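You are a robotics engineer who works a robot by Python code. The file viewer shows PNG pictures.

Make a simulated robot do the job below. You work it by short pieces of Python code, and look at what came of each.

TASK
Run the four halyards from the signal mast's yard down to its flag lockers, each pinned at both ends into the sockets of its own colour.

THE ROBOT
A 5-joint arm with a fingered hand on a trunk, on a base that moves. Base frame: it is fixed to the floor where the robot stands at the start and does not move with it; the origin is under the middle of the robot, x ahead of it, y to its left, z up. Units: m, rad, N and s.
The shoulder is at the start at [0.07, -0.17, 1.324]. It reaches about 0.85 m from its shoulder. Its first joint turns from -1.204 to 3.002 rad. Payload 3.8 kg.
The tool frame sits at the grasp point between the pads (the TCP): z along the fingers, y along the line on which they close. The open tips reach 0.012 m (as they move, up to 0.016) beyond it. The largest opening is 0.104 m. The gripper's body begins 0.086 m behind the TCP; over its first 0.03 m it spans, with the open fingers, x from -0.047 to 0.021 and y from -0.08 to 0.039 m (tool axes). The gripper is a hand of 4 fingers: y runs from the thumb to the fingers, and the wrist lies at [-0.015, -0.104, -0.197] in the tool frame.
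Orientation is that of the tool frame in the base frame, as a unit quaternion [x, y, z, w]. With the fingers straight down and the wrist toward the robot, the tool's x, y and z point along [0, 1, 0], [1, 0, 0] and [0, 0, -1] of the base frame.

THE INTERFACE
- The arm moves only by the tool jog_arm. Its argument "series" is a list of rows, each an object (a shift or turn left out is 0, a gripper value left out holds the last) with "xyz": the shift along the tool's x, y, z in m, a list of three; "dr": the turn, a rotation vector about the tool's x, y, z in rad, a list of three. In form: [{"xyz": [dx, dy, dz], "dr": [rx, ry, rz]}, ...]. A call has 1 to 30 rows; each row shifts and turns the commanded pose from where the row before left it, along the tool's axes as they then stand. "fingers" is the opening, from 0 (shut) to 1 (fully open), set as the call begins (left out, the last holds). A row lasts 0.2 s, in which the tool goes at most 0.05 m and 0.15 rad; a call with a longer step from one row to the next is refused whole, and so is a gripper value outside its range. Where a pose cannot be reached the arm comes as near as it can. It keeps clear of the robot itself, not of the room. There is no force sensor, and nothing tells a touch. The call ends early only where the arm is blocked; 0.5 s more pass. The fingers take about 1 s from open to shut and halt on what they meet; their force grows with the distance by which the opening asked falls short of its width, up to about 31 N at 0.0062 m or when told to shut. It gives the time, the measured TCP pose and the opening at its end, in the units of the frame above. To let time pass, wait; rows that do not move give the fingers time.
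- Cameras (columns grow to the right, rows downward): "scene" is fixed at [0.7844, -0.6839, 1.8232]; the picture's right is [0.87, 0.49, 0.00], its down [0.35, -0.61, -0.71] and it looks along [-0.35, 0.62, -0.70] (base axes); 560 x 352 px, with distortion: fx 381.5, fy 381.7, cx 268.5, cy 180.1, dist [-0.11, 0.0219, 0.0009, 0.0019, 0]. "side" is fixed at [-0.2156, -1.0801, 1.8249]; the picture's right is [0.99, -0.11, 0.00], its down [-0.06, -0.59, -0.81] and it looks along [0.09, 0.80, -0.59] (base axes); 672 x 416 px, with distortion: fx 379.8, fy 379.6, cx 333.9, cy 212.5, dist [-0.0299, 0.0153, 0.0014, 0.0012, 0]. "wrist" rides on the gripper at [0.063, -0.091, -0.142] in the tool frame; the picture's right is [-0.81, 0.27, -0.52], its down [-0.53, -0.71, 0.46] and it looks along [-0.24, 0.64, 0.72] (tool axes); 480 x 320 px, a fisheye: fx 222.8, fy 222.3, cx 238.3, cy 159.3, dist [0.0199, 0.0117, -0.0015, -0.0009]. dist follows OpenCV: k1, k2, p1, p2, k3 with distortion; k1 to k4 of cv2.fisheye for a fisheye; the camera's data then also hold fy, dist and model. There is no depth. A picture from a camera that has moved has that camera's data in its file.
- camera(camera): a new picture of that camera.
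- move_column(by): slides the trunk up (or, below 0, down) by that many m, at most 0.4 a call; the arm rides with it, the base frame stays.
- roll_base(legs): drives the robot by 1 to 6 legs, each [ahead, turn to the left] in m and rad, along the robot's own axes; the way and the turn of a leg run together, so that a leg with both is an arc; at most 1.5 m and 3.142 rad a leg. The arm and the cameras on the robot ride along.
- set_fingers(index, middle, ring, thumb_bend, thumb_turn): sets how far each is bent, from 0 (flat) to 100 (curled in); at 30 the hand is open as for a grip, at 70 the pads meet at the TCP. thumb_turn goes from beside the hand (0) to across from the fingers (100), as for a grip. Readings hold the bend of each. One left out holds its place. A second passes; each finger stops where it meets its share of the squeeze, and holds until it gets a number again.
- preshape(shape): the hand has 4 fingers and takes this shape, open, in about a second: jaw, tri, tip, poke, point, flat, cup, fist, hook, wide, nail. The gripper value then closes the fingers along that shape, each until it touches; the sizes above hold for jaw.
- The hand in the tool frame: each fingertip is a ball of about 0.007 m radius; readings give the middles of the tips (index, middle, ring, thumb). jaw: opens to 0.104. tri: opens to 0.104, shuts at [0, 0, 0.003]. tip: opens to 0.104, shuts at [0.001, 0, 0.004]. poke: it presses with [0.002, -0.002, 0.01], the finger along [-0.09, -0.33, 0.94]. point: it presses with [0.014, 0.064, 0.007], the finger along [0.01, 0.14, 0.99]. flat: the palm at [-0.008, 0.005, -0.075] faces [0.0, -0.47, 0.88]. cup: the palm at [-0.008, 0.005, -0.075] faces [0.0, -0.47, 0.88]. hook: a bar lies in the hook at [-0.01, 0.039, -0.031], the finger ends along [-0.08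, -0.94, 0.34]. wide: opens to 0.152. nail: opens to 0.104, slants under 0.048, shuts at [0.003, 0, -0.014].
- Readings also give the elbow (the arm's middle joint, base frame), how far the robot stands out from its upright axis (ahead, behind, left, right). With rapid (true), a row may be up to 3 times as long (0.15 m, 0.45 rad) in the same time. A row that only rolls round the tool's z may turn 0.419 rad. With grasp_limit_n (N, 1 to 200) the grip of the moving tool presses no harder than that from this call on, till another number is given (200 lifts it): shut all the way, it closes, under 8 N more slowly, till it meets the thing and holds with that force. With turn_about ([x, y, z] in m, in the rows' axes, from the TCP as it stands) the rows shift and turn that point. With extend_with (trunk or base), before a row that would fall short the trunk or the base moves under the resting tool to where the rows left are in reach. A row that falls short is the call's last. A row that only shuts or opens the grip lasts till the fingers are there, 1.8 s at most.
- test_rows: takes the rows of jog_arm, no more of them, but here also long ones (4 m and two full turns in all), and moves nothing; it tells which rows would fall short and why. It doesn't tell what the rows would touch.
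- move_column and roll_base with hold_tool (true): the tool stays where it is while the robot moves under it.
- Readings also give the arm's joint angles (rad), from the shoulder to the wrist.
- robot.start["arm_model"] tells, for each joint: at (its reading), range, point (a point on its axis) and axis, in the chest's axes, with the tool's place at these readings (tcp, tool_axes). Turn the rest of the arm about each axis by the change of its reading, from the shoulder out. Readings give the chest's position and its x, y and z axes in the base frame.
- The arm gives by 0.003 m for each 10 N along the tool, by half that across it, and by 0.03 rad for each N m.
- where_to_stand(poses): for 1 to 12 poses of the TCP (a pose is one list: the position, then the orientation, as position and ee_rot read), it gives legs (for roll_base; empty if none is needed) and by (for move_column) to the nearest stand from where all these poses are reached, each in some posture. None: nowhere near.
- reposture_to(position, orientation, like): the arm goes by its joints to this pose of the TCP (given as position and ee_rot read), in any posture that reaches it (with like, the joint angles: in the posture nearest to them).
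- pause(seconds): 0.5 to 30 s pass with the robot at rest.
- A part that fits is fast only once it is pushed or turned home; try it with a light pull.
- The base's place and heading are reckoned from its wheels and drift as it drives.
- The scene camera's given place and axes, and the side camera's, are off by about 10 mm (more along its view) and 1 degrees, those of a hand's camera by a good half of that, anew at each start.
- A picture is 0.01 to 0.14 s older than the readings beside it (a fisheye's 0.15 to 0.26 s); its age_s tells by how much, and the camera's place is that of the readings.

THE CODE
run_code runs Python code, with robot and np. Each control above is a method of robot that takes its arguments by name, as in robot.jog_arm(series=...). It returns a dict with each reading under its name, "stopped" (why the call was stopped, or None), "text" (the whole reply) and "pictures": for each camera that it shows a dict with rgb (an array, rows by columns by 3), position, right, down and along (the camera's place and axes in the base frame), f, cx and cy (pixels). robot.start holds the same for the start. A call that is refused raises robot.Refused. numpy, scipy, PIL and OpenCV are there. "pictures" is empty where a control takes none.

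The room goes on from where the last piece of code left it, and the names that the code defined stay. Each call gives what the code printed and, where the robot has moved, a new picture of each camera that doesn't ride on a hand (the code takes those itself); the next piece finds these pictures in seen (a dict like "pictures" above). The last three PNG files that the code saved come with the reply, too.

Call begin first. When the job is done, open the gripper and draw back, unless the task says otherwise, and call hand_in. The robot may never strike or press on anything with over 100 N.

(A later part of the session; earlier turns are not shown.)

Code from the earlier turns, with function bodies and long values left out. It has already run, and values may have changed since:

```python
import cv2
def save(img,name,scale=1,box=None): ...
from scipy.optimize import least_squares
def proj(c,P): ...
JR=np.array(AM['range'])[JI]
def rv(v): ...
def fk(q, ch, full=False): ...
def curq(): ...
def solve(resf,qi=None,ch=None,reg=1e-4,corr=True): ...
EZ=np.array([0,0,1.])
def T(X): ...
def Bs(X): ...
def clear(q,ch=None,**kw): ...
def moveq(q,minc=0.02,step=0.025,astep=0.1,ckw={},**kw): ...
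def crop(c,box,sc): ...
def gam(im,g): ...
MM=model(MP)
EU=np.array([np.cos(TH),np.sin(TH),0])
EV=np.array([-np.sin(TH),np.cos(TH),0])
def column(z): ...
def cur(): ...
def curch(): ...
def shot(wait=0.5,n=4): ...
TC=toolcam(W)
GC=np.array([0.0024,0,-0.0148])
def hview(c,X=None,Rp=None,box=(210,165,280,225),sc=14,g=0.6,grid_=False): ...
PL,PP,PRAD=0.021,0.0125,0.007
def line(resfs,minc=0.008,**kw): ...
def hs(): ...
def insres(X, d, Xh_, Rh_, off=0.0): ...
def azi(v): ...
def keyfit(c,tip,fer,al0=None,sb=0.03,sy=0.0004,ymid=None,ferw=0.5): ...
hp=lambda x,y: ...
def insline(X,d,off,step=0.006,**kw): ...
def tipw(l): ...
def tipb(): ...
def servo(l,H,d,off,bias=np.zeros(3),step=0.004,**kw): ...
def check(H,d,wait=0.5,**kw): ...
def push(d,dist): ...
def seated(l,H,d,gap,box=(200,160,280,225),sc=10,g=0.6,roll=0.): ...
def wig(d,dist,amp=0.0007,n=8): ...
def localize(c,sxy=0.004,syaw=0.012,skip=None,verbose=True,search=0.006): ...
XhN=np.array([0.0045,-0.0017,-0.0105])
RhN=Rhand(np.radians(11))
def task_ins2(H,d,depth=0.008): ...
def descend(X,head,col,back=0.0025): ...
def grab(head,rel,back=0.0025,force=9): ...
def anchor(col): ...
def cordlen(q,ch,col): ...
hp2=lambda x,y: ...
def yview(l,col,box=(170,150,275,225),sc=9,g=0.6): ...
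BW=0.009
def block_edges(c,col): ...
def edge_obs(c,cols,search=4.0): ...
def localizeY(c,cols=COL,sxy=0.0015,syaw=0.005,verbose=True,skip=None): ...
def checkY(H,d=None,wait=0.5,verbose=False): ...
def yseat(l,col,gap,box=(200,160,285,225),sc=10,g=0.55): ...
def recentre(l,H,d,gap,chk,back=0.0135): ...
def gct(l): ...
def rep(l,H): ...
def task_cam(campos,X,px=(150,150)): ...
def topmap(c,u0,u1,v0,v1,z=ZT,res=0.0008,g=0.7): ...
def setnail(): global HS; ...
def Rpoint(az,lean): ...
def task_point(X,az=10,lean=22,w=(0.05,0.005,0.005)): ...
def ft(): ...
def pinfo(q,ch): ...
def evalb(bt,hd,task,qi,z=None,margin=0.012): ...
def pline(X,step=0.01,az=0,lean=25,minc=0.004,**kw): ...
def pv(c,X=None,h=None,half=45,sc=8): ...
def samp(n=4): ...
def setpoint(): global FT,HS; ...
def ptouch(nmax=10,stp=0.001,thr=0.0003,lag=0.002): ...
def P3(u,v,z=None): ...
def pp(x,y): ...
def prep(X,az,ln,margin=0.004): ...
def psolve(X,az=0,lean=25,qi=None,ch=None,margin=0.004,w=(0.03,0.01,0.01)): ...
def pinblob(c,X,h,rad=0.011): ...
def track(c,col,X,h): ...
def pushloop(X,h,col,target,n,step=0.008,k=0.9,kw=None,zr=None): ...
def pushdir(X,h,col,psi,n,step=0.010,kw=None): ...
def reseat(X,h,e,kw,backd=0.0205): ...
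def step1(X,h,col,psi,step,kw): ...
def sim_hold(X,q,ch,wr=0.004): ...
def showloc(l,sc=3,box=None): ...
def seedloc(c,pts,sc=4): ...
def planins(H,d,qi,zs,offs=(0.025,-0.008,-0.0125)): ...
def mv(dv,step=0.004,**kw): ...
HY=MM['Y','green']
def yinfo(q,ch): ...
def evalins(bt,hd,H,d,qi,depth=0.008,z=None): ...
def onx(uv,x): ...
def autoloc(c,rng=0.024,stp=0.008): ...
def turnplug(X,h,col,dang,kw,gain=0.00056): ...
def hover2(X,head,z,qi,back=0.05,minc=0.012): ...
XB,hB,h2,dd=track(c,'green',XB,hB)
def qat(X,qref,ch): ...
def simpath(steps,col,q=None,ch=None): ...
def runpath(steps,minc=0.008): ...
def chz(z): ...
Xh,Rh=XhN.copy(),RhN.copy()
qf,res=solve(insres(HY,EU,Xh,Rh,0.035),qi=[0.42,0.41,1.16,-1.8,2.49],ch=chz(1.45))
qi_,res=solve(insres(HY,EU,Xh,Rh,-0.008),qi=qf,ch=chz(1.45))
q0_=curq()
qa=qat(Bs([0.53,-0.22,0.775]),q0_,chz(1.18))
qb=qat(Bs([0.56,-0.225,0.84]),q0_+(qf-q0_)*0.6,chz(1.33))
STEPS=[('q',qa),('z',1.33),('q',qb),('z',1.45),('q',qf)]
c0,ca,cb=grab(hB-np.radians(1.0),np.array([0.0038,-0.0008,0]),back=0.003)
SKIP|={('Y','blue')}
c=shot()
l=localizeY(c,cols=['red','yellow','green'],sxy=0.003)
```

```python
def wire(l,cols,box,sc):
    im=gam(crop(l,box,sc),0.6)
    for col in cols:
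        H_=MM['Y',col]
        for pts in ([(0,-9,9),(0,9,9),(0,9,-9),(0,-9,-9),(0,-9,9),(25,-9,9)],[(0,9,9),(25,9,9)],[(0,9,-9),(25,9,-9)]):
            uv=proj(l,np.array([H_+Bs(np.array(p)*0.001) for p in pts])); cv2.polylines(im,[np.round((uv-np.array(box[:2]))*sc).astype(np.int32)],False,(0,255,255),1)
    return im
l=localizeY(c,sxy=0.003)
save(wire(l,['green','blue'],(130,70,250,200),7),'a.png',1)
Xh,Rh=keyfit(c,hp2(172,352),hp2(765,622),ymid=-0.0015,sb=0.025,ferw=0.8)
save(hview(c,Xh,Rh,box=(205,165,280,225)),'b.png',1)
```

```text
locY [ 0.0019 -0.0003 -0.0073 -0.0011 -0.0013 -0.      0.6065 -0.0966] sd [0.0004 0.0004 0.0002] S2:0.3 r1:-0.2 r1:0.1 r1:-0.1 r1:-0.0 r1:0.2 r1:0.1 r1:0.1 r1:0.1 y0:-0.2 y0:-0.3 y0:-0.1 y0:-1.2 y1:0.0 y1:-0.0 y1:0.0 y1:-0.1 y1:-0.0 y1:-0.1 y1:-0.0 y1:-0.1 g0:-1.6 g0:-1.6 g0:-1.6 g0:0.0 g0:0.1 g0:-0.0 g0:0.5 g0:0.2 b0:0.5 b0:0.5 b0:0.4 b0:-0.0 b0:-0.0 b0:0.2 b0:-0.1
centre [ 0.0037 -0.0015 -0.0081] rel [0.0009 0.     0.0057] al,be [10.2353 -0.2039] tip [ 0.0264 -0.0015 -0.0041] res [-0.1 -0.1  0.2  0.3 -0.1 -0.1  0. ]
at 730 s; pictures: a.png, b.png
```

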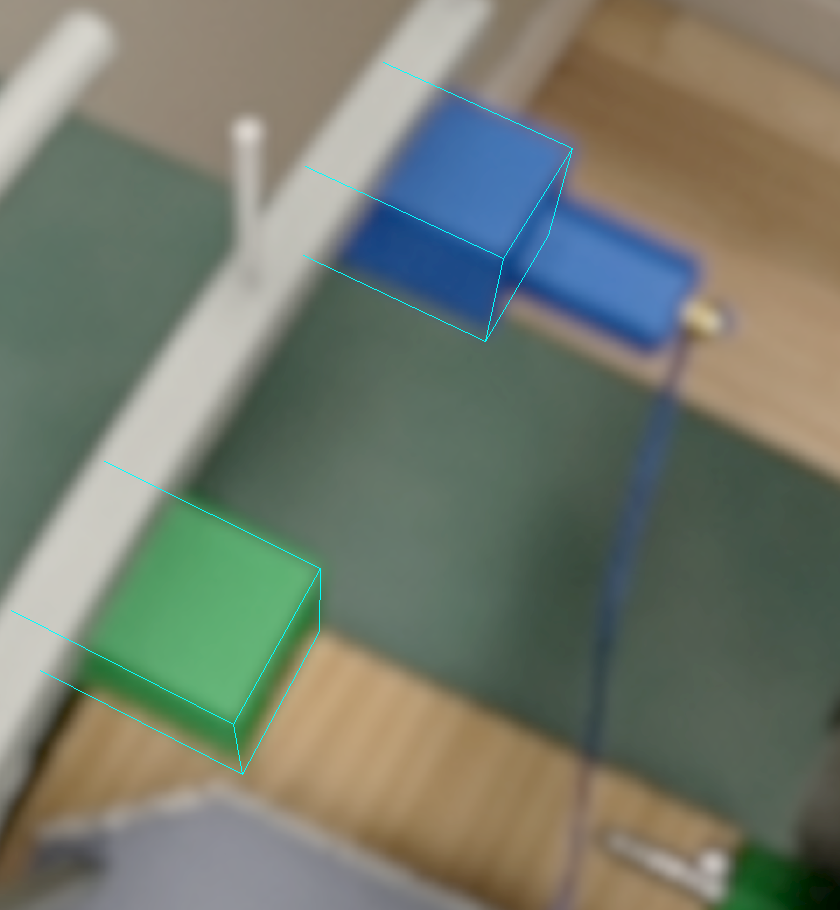

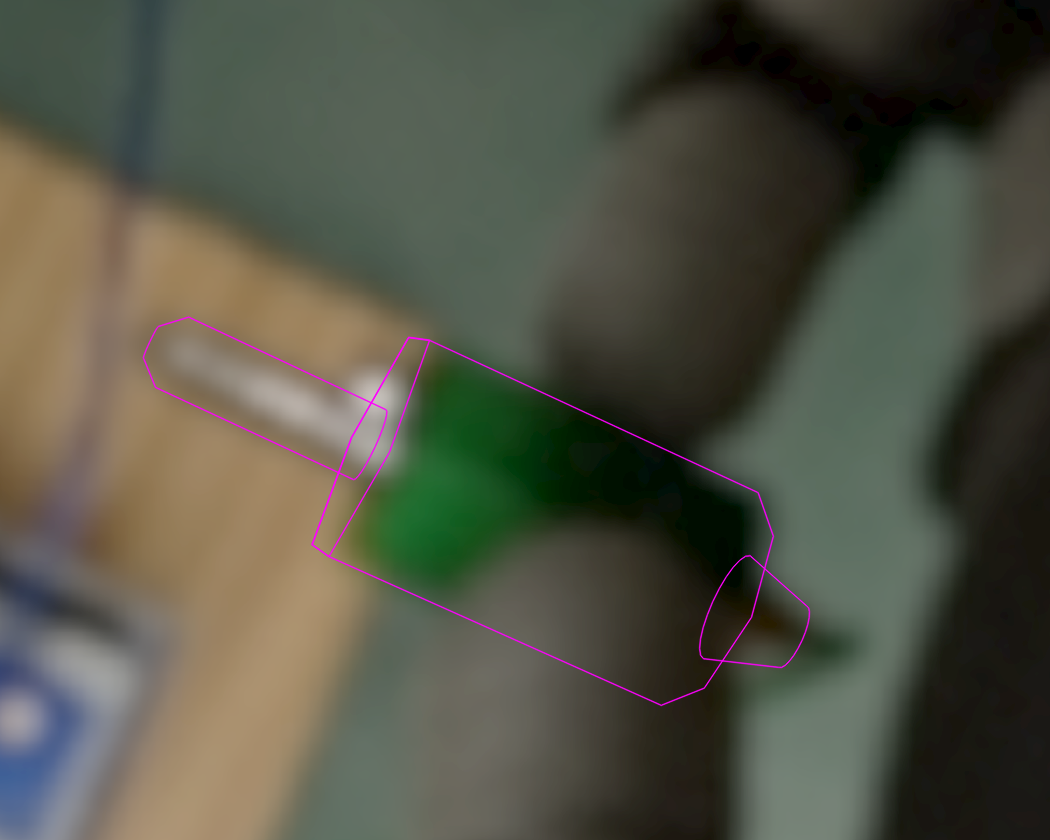

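```python
def block_edges(c,col):
    H=MM['Y',col]; cp=T(c['position']-H); out=[]
    if cp[2]>0.05:
        for sg in (1,-1):
            for u in (0.003,0.006,0.009): out.append((H+Bs([u,sg*BW,BW if sg*cp[1]<BW else -BW]),EU,sg*EV,0))
        if ('Y',col) not in SKIP and col not in BUSY:
            for v in (-0.006,0.006): out.append((H+Bs([0,v,BW if cp[0]>0 else -BW]),EV,-EU,0))
        elif col in BUSY:
            for v in (-0.007,0.007): out.append((H+Bs([0,v,BW if cp[0]>0 else -BW]),EV,-EU,0))
    if ('L',col) not in SKIP:
        H=MM['L',col]; cp=T(c['position']-H)
        if cp[2]/np.linalg.norm(cp)>0.4:
            for sg in (1,-1):
                for s_ in (-0.004,0.004):
                    out.append((H+Bs([s_,sg*0.009,0]),EU,sg*EV,1)); out.append((H+Bs([sg*0.01,s_,0]),EV,sg*EU,1))
    return out
BUSY=set(); print(BW)
Xh,Rh=keyfit(c,hp2(170,350),hp2(768,628),ymid=-0.0015,sb=0.025,ferw=0.8)
l=localizeY(c,sxy=0.003); print((T(tipw(l)[0]-HY)*1000).round(1)); H=HY; d=EU
servo(l,H,d,0.012,step=0.008,minc=0.002); l=checkY(H,verbose=True); yinfo(curq(),curch())
save(wire(l,['green','blue'],(160,70,290,220),6),'a.png',1); save(hview(l,Xh,Rh,box=(205,165,280,225)),'b.png',1); save(showloc(l,3),'c.png',1)
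```

```text
0.009
centre [ 0.0038 -0.0015 -0.0082] rel [ 0.001  -0.      0.0056] al,be [10.4356  0.1263] tip [ 0.0264 -0.0015 -0.004 ] res [ 0.1  0.  -0.2 -0.2  0.1  0.1  0. ]
locY [ 0.0012  0.0017 -0.0101 -0.0007 -0.001  -0.0017 -0.6835 -0.1302] sd [0.0004 0.0004 0.0002] S2:0.8 r1:0.0 r1:-0.0 r1:0.1 r1:-0.1 r1:0.0 r1:0.1 r1:-0.1 r1:0.2 y0:0.9 y0:0.8 y0:0.8 y0:-0.6 y1:0.1 y1:-0.0 y1:0.1 y1:-0.1 y1:-0.1 y1:-0.1 y1:-0.1 y1:-0.1 g0:0.0 g0:0.3 g0:0.3 g0:-0.3 g0:-0.3 g0:-0.4 g0:1.2 g0:-0.0 b0:-0.3 b0:-0.3 b0:-0.3 b0:-0.0 b0:0.0 b0:0.3
[-36.6   0.2  -3.6]
locY [-0.0005 -0.0015 -0.0018 -0.0016 -0.0014 -0.0004 -0.2245 -0.1316] sd [0.0005 0.0004 0.0003] S2:0.6 S3:0.4 r1:-0.2 r1:0.1 r1:-0.1 r1:0.1 r1:0.0 r1:0.2 r1:0.0 r1:0.1 y1:0.0 y1:-0.1 y1:0.1 y1:-0.0 y1:-0.1 y1:0.1 y1:-0.1 y1:0.1 g0:-0.2 g0:-0.2 g0:-0.2 g0:-0.2 g0:-0.1 g0:-0.0 g0:-0.0 g0:0.1 b0:0.2 b0:0.3 b0:0.2 b0:0.1 b0:0.1 b0:0.1
tip-hole mm [-11.8  -0.1   0.7] dir [1.    0.009 0.006] n (2, 30) w 0.0062
  q [ 0.34  0.41  1.3  -1.89  2.52] z 1.45 y [ 0.01 -0.97 -0.23] z [ 0.18  0.23 -0.96] [(3, 'p_yblue', 0.007)]
at 732 s; pictures: scene, side, a.png, b.png, c.png
```

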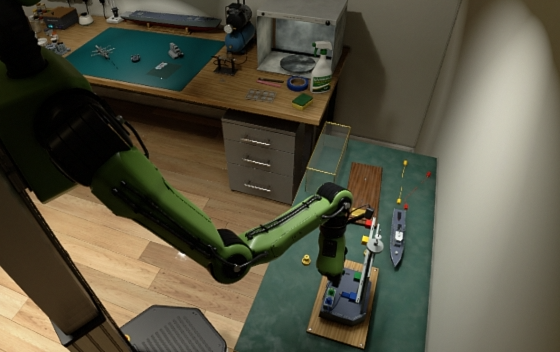

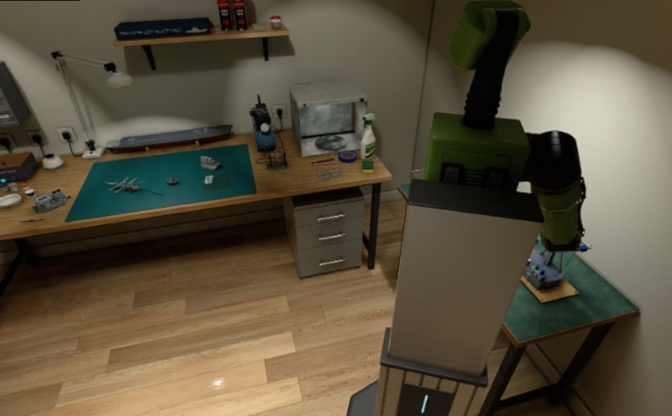

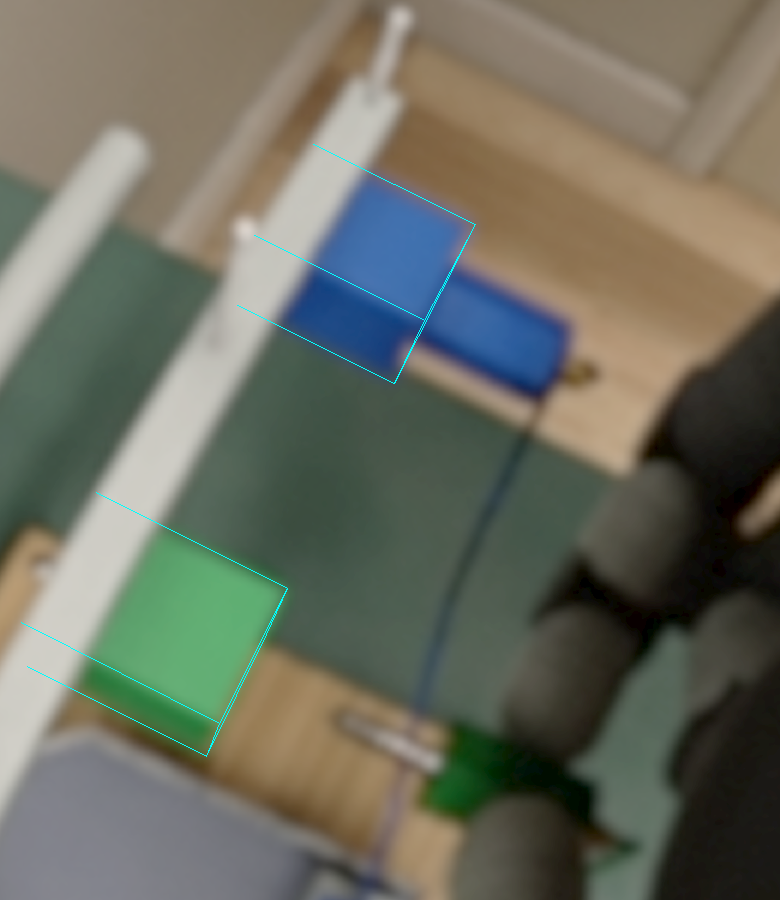

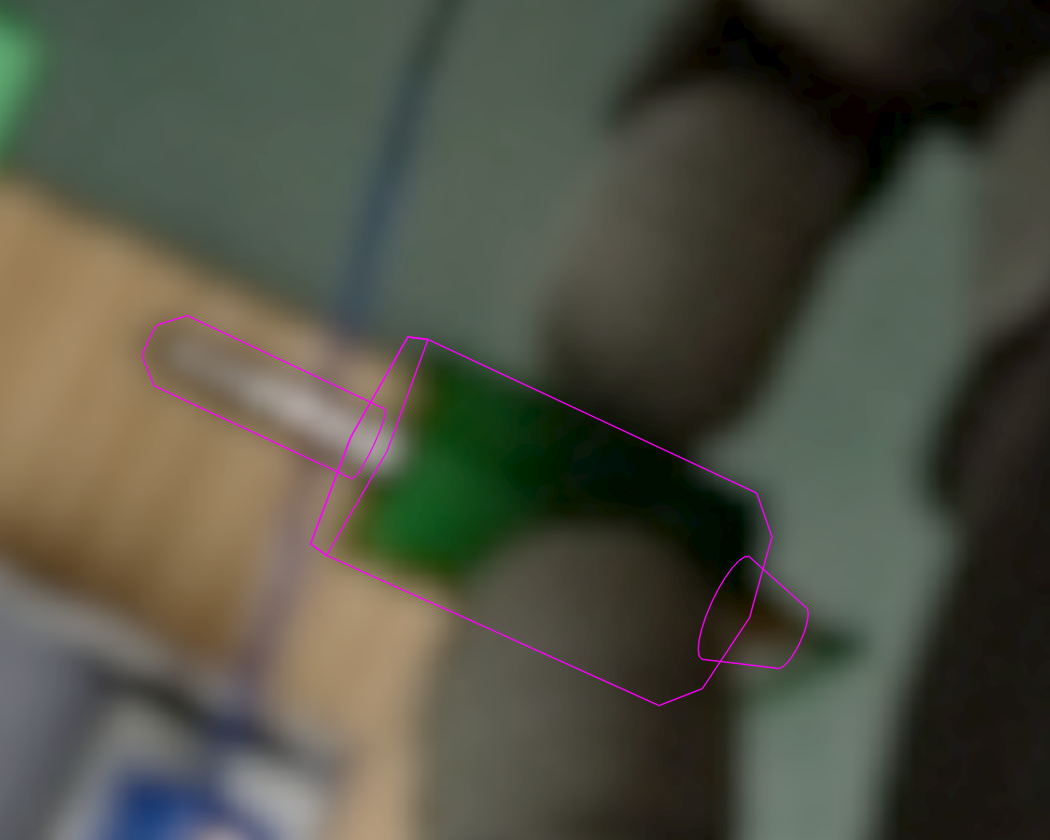

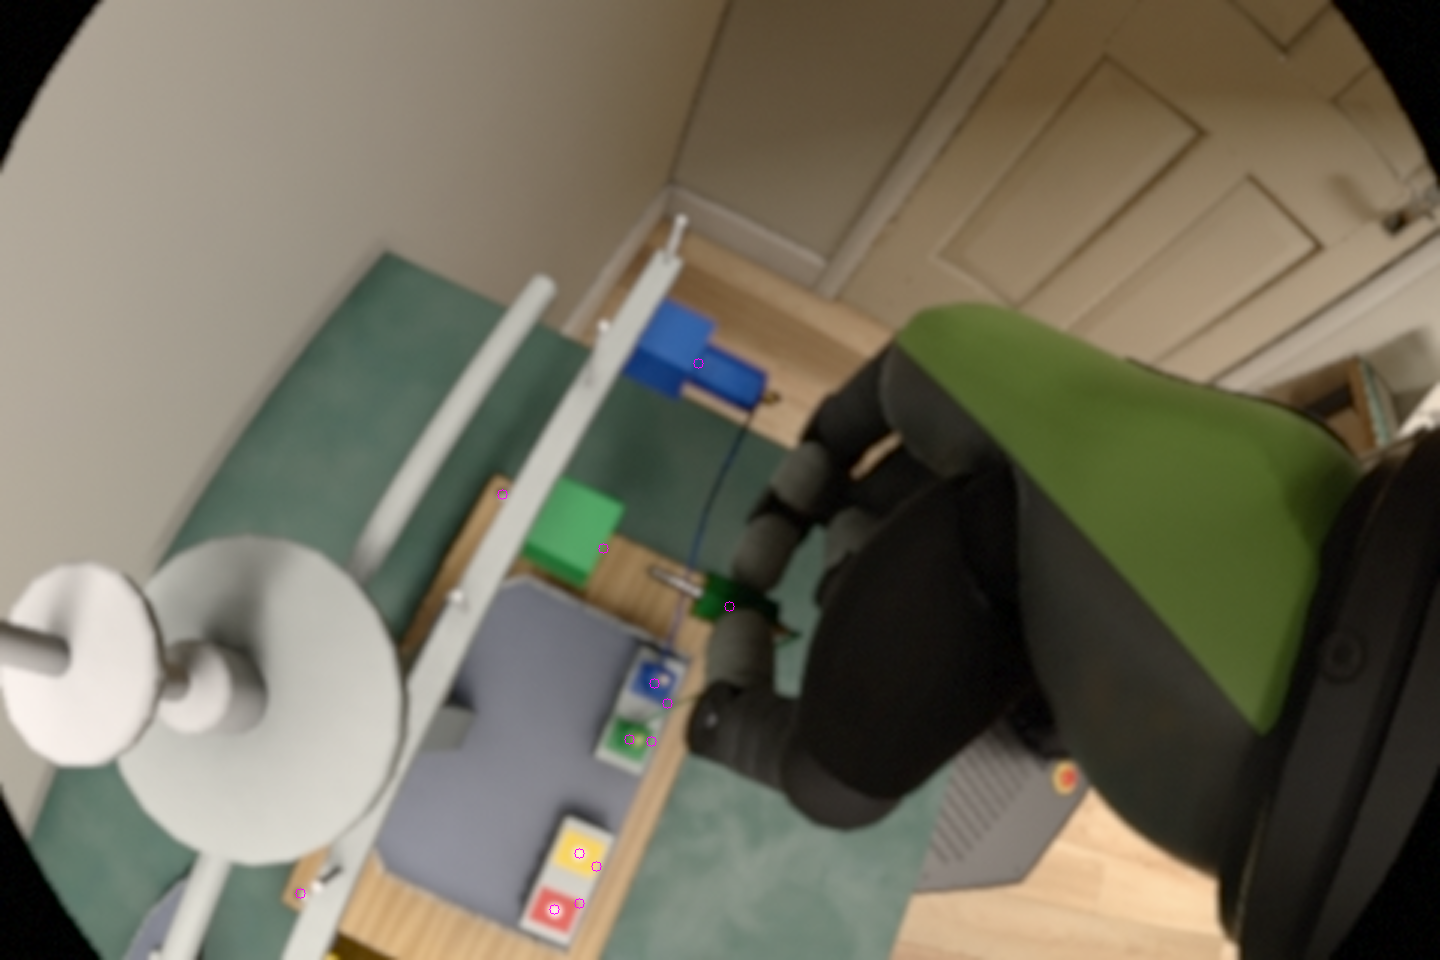

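```python
print('cam',T(l['position']))
servo(l,H,d,0.003,minc=0.0); l=checkY(H,verbose=True)
for i in range(2):
    e=T(tipw(l)[0]-H)
    if np.hypot(e[1],e[2])<0.0004: break
    servo(l,H,d,0.002,minc=0.0); l=checkY(H)
print('cam',T(l['position'])); yinfo(curq(),curch())
save(yview(l,'green',box=(185,150,280,225)),'a.png',1); save(showloc(l,3),'c.png',1)
```

```text
cam [ 0.6826 -0.2021  1.1145]
locY [ 0.0003 -0.     -0.0004 -0.002  -0.0014 -0.0001 -0.2341 -0.1616] sd [0.0004 0.0004 0.0003] S2:0.6 S3:0.2 r1:-0.1 r1:0.1 r1:-0.1 r1:0.1 r1:0.0 r1:0.1 r1:0.0 r1:0.1 y1:-0.0 y1:-0.1 y1:0.0 y1:-0.1 y1:-0.1 y1:0.1 y1:-0.1 y1:0.1 g0:-0.2 g0:-0.2 g0:-0.3 g0:-0.1 g0:-0.1 g0:-0.2 g0:-0.2 g0:0.2 b0:0.3 b0:0.3 b0:0.3 b0:0.1 b0:0.1 b0:0.2
tip-hole mm [-3.3 -0.1  0.5] dir [ 1.     0.001 -0.002] n (2, 30) w 0.0062
tip-hole mm [-2.   0.2 -0.5] dir [ 1.     0.002 -0.002] n (2, 29) w 0.0062
tip-hole mm [-2.   0.1 -0.6] dir [ 1.     0.002 -0.002] n (2, 29) w 0.0062
cam [ 0.694  -0.2008  1.1128]
  q [ 0.37  0.41  1.23 -1.87  2.51] z 1.45 y [ 0.   -0.97 -0.23] z [ 0.18  0.22 -0.96] [(3, 'p_yblue', 0.007), (15, 'ant2', 0.005)]
at 735 s; pictures: scene, side, a.png, c.png
```

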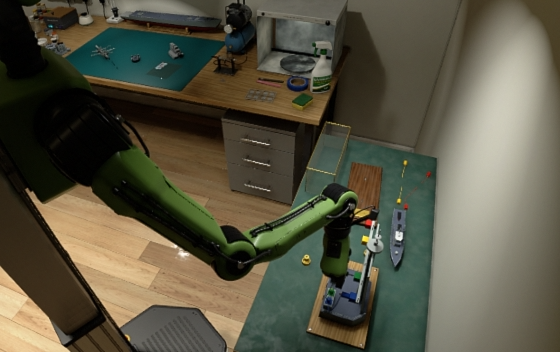

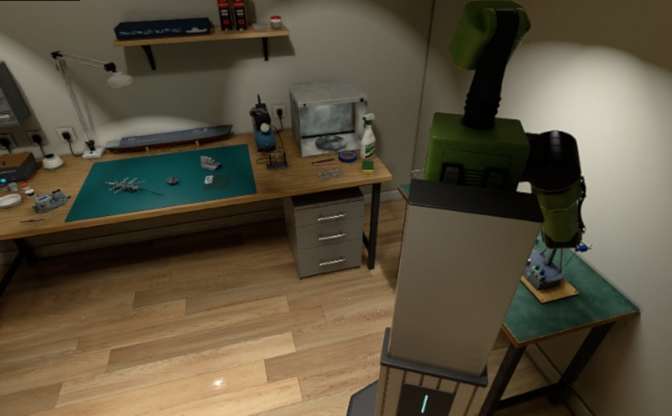

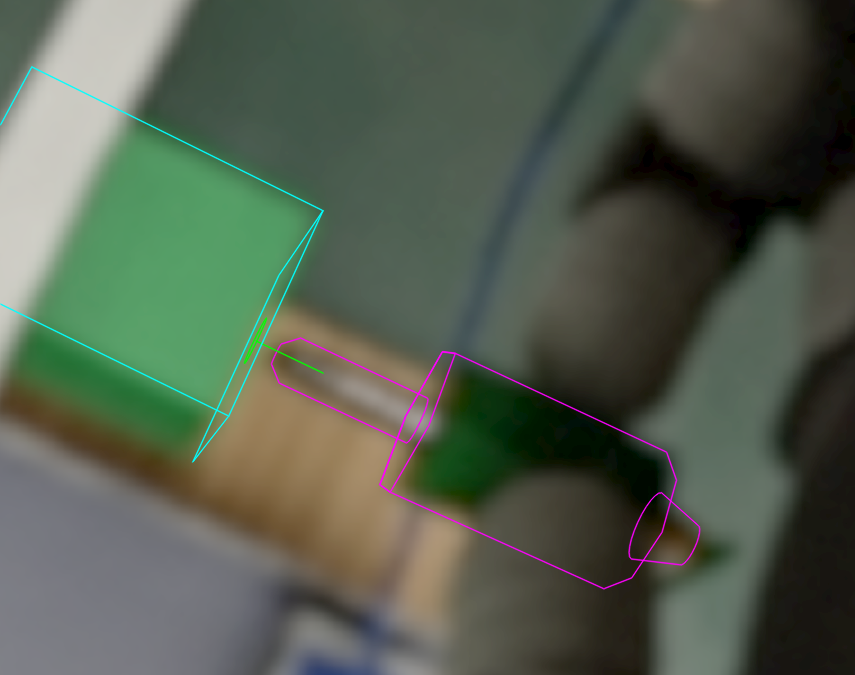

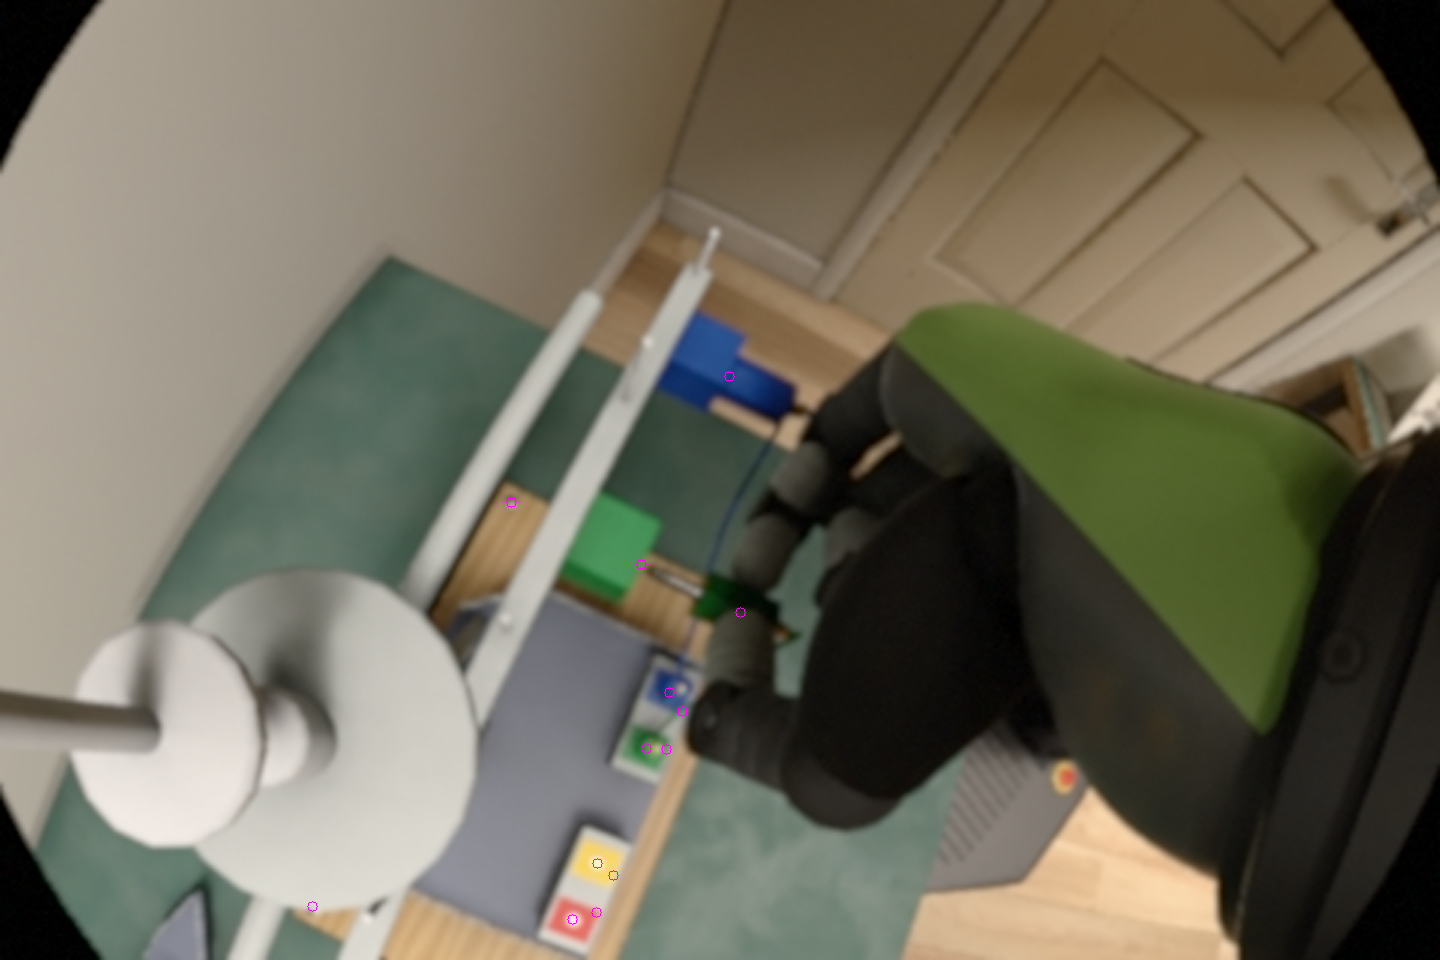

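```python
BUSY={'green'}
servo(l,H,d,-0.003,step=0.002,minc=-0.003); l=checkY(H); hs(); ims=[yview(l,'green',box=(195,155,280,225),sc=8)]
save(np.hstack(ims),'a.png',1)
```

```text
tip-hole mm [ 2.6 -0.7  0.1] dir [ 1.    -0.009 -0.003] n (1, 28) w 0.0061
w 0.0061 [0.0042, 0.0093, -0.0132] [0.0036, -0.0122, -0.0146]
at 737 s; pictures: scene, side, a.png
```

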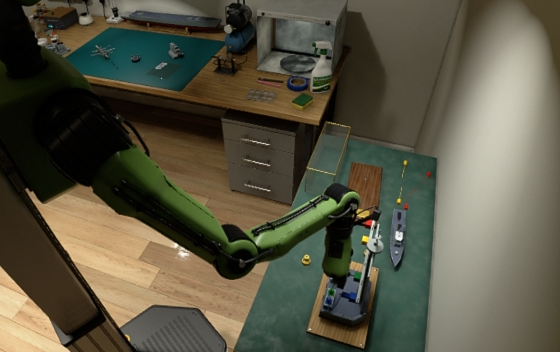

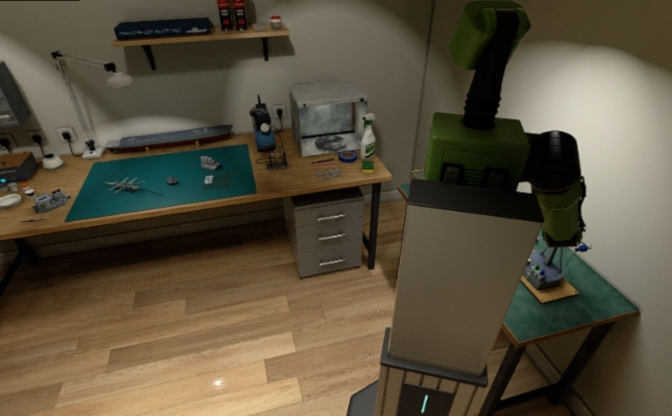

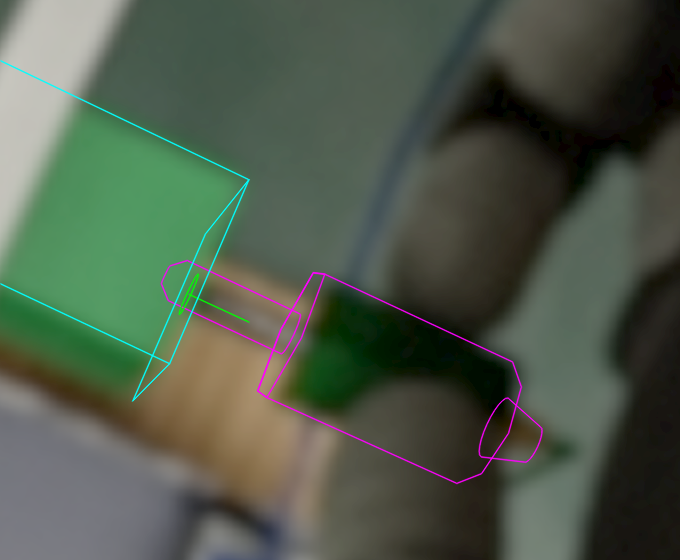

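```python
def push(d,dist,minc=-0.004):
    p,R=cur(); return insline(tipb()+dist*d,R@Rh[:,0],0,0.002,minc=minc)
ims=[]
for dist in (0.004,0.003):
    push(d,dist); l=checkY(H); hs(); ims.append(yview(l,'green',box=(195,155,280,225),sc=8)); print('cam',T(l['position']))
save(np.hstack(ims),'a.png',1); save(gam(l['rgb'],0.6),'c.png',3)
```

```text
tip-hole mm [ 6.1 -0.6  0.9] dir [ 1.    -0.003  0.007] n (1, 25) w 0.0064
w 0.0064 [0.0039, 0.0087, -0.0142] [0.0036, -0.0122, -0.0146]
cam [ 0.7008 -0.2018  1.1144]
tip-hole mm [ 7.6 -1.1  0.4] dir [ 1.    -0.005  0.006] n (0, 25) w 0.0065
w 0.0065 [0.0039, 0.0087, -0.0142] [0.0036, -0.0122, -0.0146]
cam [ 0.7026 -0.2022  1.1139]
at 740 s; pictures: scene, side, a.png, c.png
```

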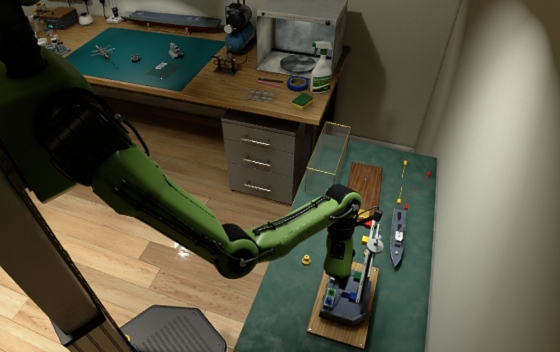

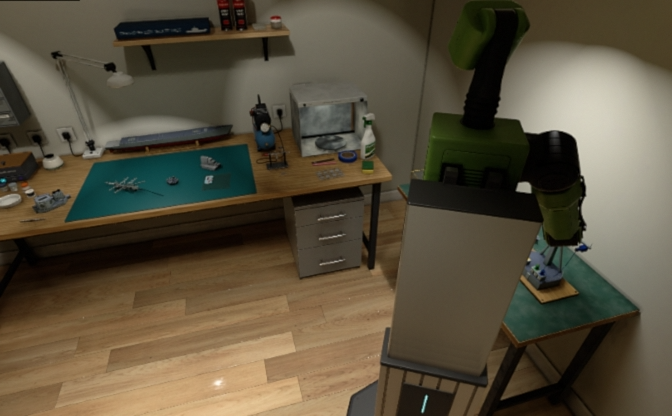

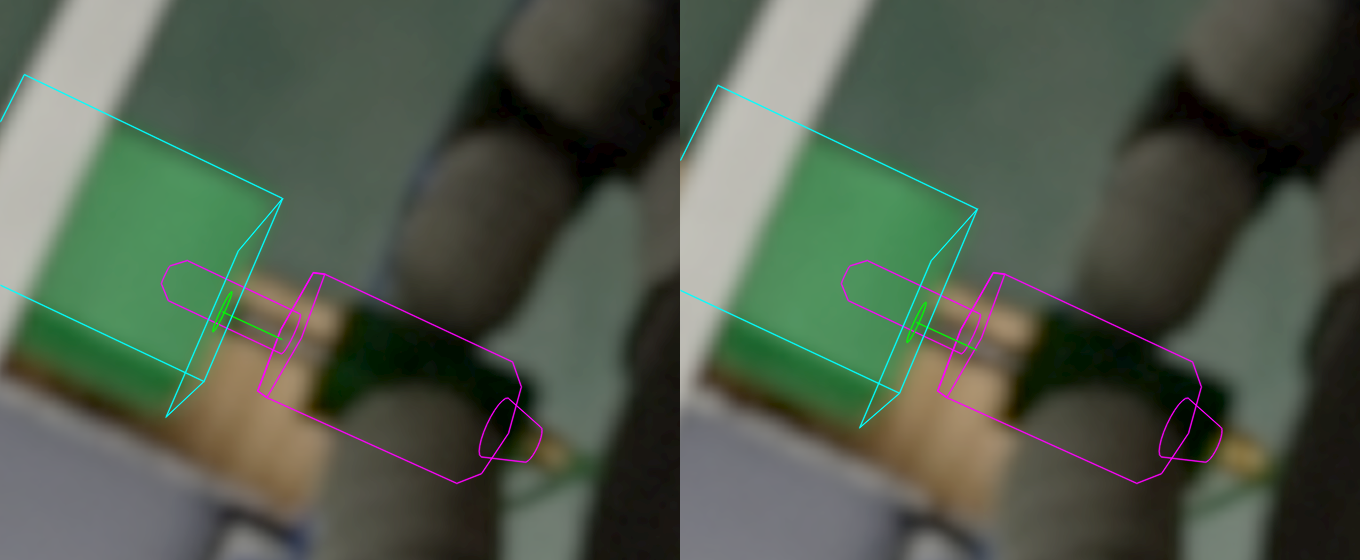

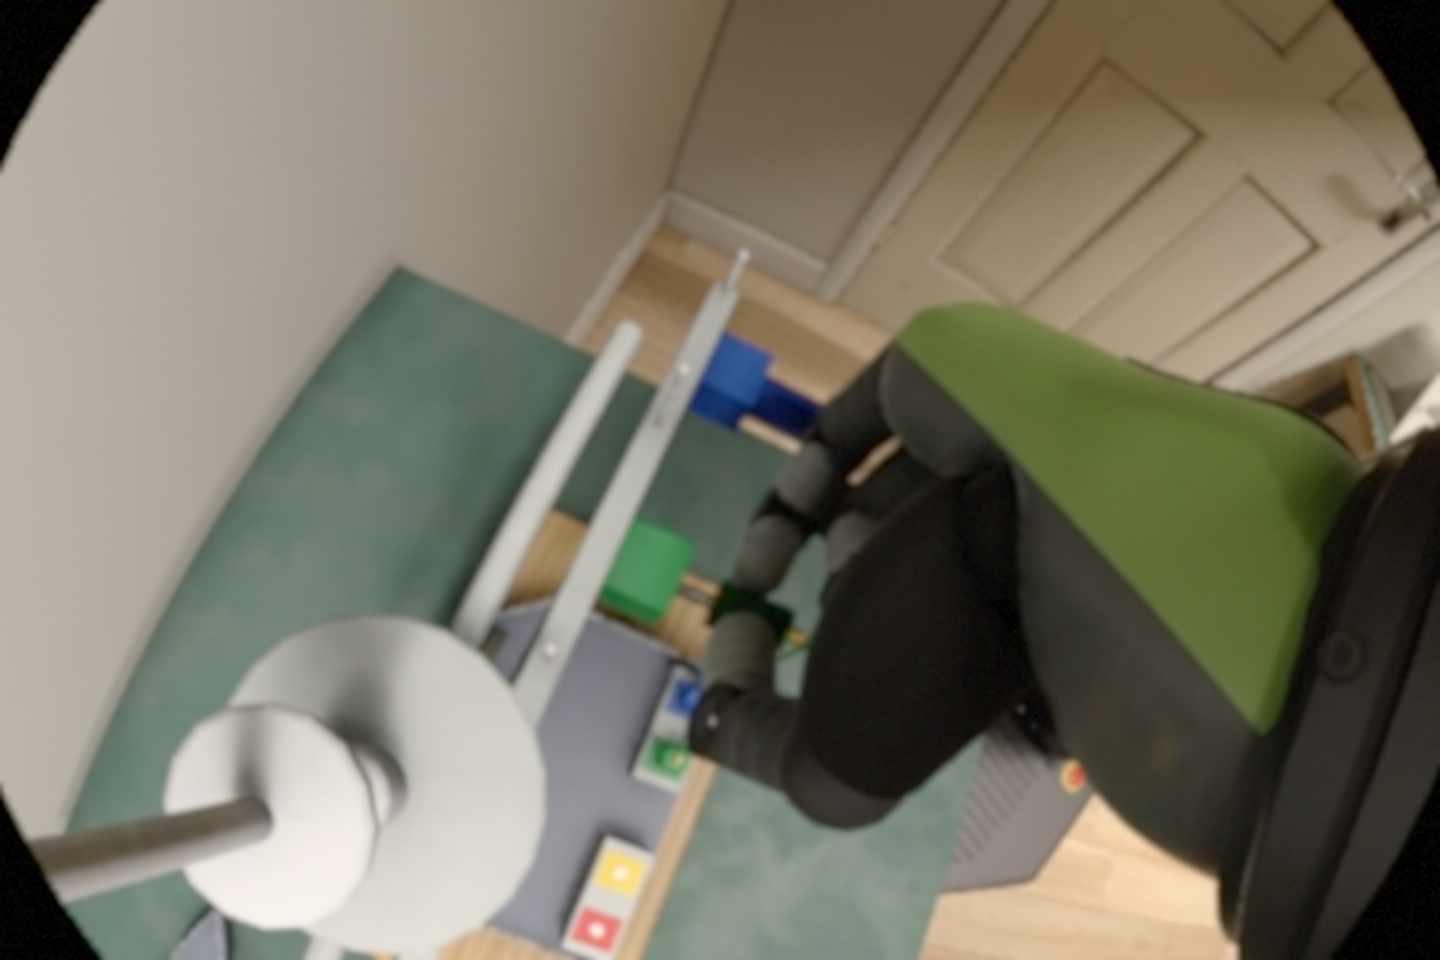

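```python
def wig2(d,dist,ctr=np.zeros(3),amp=0.001,n=9):
    p,R=cur(); t0=tipb()+ctr; dd=R@Rh[:,0]; e1=np.cross(d,EV)
    pts=[t0+d*dist*min(1,(i+1)/n*1.5)+(amp*(e1*np.cos(i*np.pi/2)+EV*np.sin(i*np.pi/2)) if i<n-1 else 0) for i in range(n)]
    return line([insres(x,dd,Xh,Rh) for x in pts for k in range(1)],minc=-0.004)
ims=[yview(l,'green',box=(195,155,280,225),sc=8)]
wig2(d,0.0005,0.0008*EV-0.0007*EZ,0.0012); l=checkY(H); hs(); ims.append(yview(l,'green',box=(195,155,280,225),sc=8))
save(np.hstack(ims),'a.png',1)
```

```text
tip-hole mm [ 8.7 -0.3 -0.3] dir [ 1.    -0.01   0.003] n (1, 25) w 0.0067
w 0.0067 [0.0039, 0.0087, -0.0142] [0.0036, -0.0122, -0.0146]
at 742 s; pictures: scene, side, a.png
```

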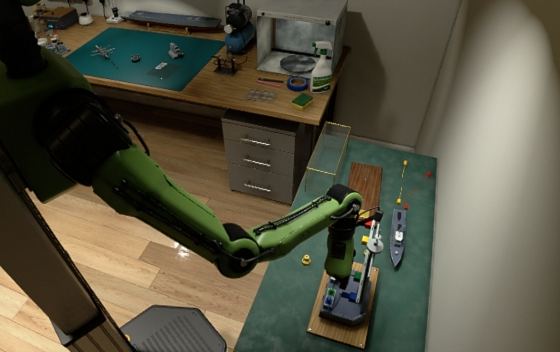

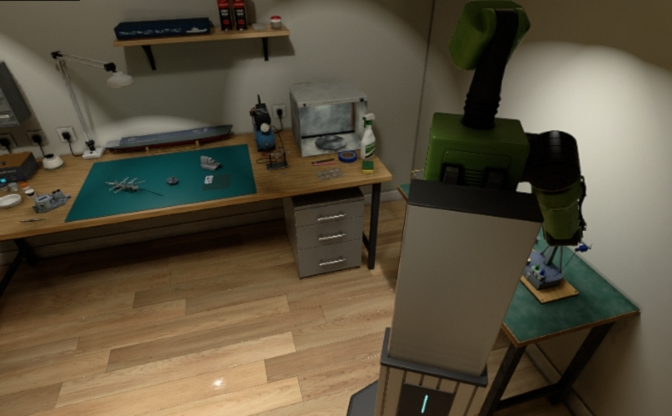

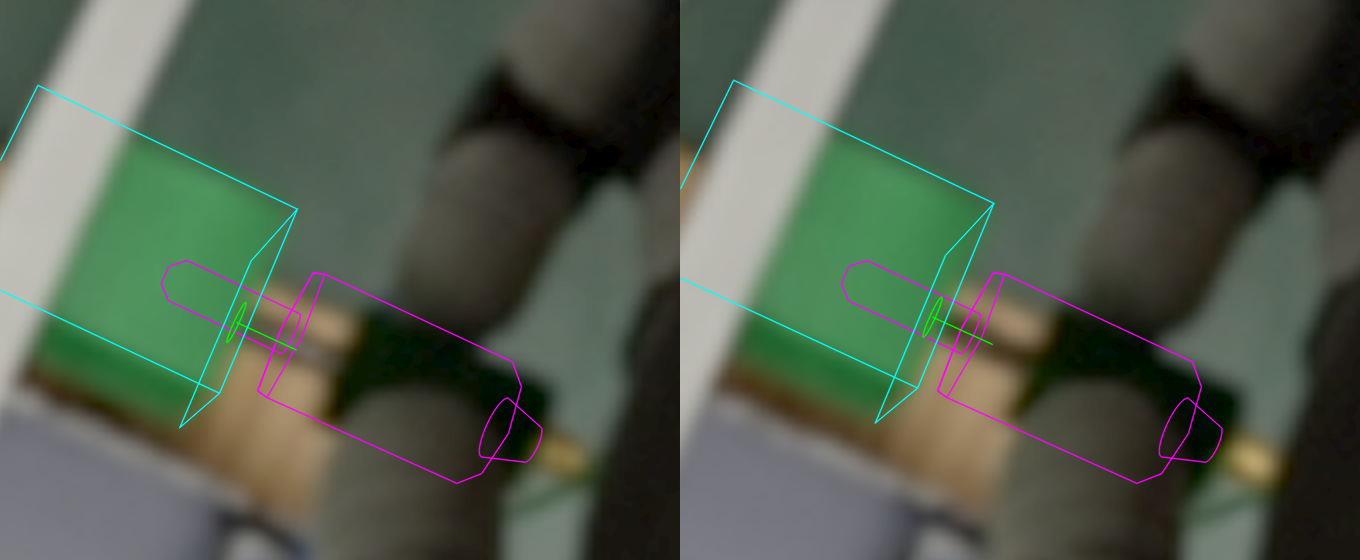

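```python
def ferr(c,uv0,r=5):
    yy,xx=np.mgrid[:320,:480]; m=np.hypot(xx-uv0[0],yy-uv0[1])<r; rgb=c['rgb']; g=rgb[...,0]-rgb[...,2]; g=g-np.median(g[m]); w=np.clip(g/g[m].max()-0.4,0,1)*m
    return np.array([(w*xx).sum(),(w*yy).sum()])/w.sum()
fu=ferr(l,(266.5,212.5)); print(fu)
push(d,-0.003); l=checkY(H); hs(); fu=ferr(l,fu); print(fu); ims=[yview(l,'green',box=(195,155,280,225),sc=8)]
save(np.hstack(ims),'a.png',1)
```

```text
[266.4294 212.5933]
tip-hole mm [7.  0.6 0.3] dir [ 1.    -0.007  0.003] n (0, 28) w 0.0062
w 0.0062 [0.0047, 0.0095, -0.0138] [0.0039, -0.0132, -0.0154]
[263.9209 212.0227]
at 744 s; pictures: scene, side, a.png
```

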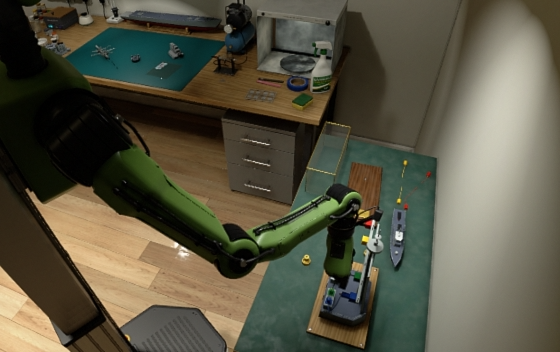

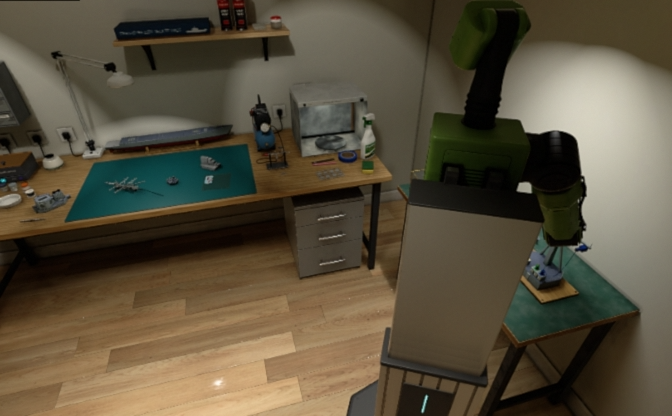

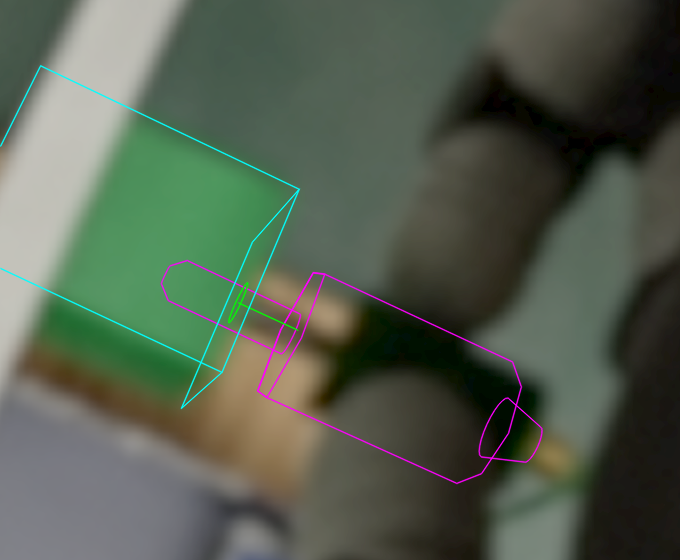

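```python
Xh0=Xh.copy(); fu0=proj(TC,Xh0-Rh[:,0]*(PL/2+0.0025))[0]; ax=proj(TC,Xh0-Rh[:,0]*(PL/2+0.0035))[0]-fu0
def depth(l,fu):
    slip=(fu-fu0)@ax/(ax@ax)*0.001; p,R=l['ttrue']; t=T(p+R@(Xh0+Rh[:,0]*(PL/2+PP-slip))-H)
    perp=(fu-fu0)@np.array([-ax[1],ax[0]])/np.linalg.norm(ax)
    print('   slip',round(slip*1000,1),'perp px',round(perp,1),'tip',(t*1000).round(1),'dir',T(R@Rh[:,0]).round(3)); return slip
s_=depth(l,fu); Xh=Xh0-Rh[:,0]*s_
def pivot(pitch,yaw,adv,lat=np.zeros(3)):
    p,R=cur(); dd=rv(EZ*np.radians(yaw))@rv(EV*np.radians(pitch))@R@Rh[:,0]
    return insline(tipb()+adv*d+lat,dd,0,0.0007,minc=-0.006)
def pivot(pitch,yaw,adv,lat=np.zeros(3),n=3):
    p,R=cur(); t0=tipb(); d0=R@Rh[:,0]
    return line([insres(t0+(adv*d+lat)*s,rv(EZ*np.radians(yaw*s))@rv(EV*np.radians(pitch*s))@d0,Xh,Rh) for s in np.linspace(0,1,n+1)[1:]],minc=-0.006)
ims=[]
pivot(3.5,0,0.002,-0.0004*EV); l=checkY(H); fu=ferr(l,fu); depth(l,fu); ims.append(yview(l,'green',box=(195,155,280,225),sc=8))
save(np.hstack(ims),'a.png',1)
```

```text
slip 3.7 perp px 0.4 tip [3.3 0.6 0.3] dir [ 1.    -0.007  0.003]
tip-hole mm [ 4.1 -0.1 -0.7] dir [ 0.998 -0.011 -0.057] n (2, 25) w 0.0052
   slip 4.6 perp px 0.5 tip [ 3.2 -0.  -0.6] dir [ 0.998 -0.011 -0.057]
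at 746 s; pictures: scene, side, a.png
```

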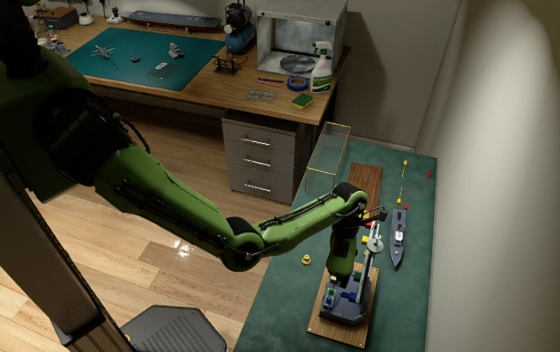

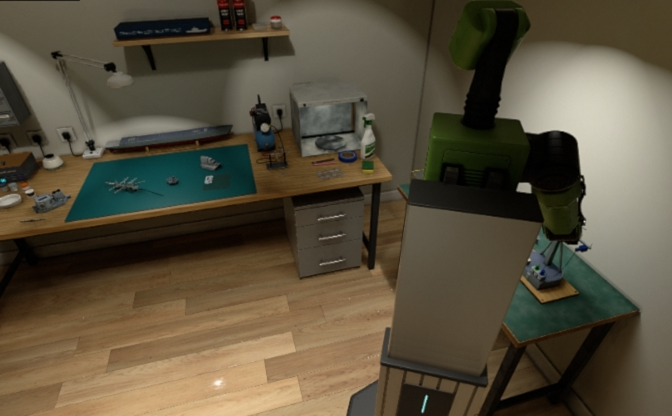

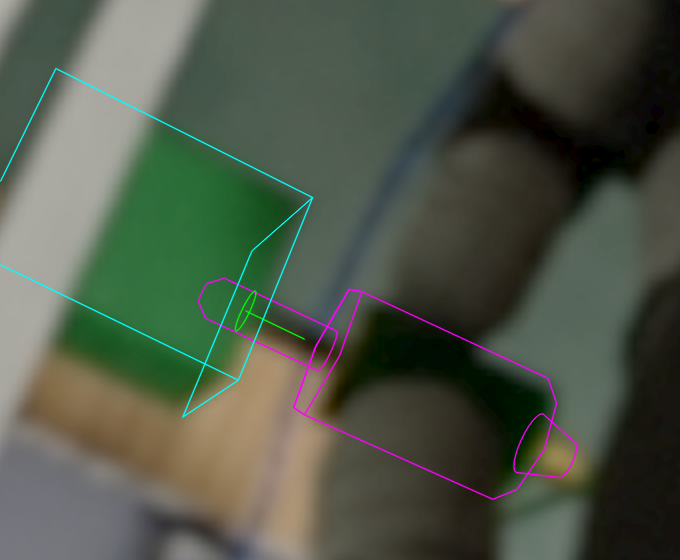

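```python
Xh=Xh0-Rh[:,0]*0.0044; ims=[]
pivot(-3.5,0,0.0003,0.0005*EZ); l=checkY(H); fu=ferr(l,fu); depth(l,fu); ims.append(yview(l,'green',box=(195,155,280,225),sc=8))
pivot(-3.5,0,0.001); l=checkY(H); fu=ferr(l,fu); depth(l,fu); ims.append(yview(l,'green',box=(195,155,280,225),sc=8))
save(np.hstack(ims),'a.png',1)
```

```text
tip-hole mm [3.6 0.2 0.4] dir [ 1.    -0.011  0.001] n (1, 25) w 0.0053
   slip 4.8 perp px 0.4 tip [3.2 0.2 0.4] dir [ 1.    -0.011  0.001]
tip-hole mm [4.3 0.6 1. ] dir [ 0.998 -0.004  0.065] n (1, 27) w 0.0054
   slip 4.7 perp px 0.2 tip [4.  0.6 0.9] dir [ 0.998 -0.004  0.065]
at 748 s; pictures: scene, side, a.png
```

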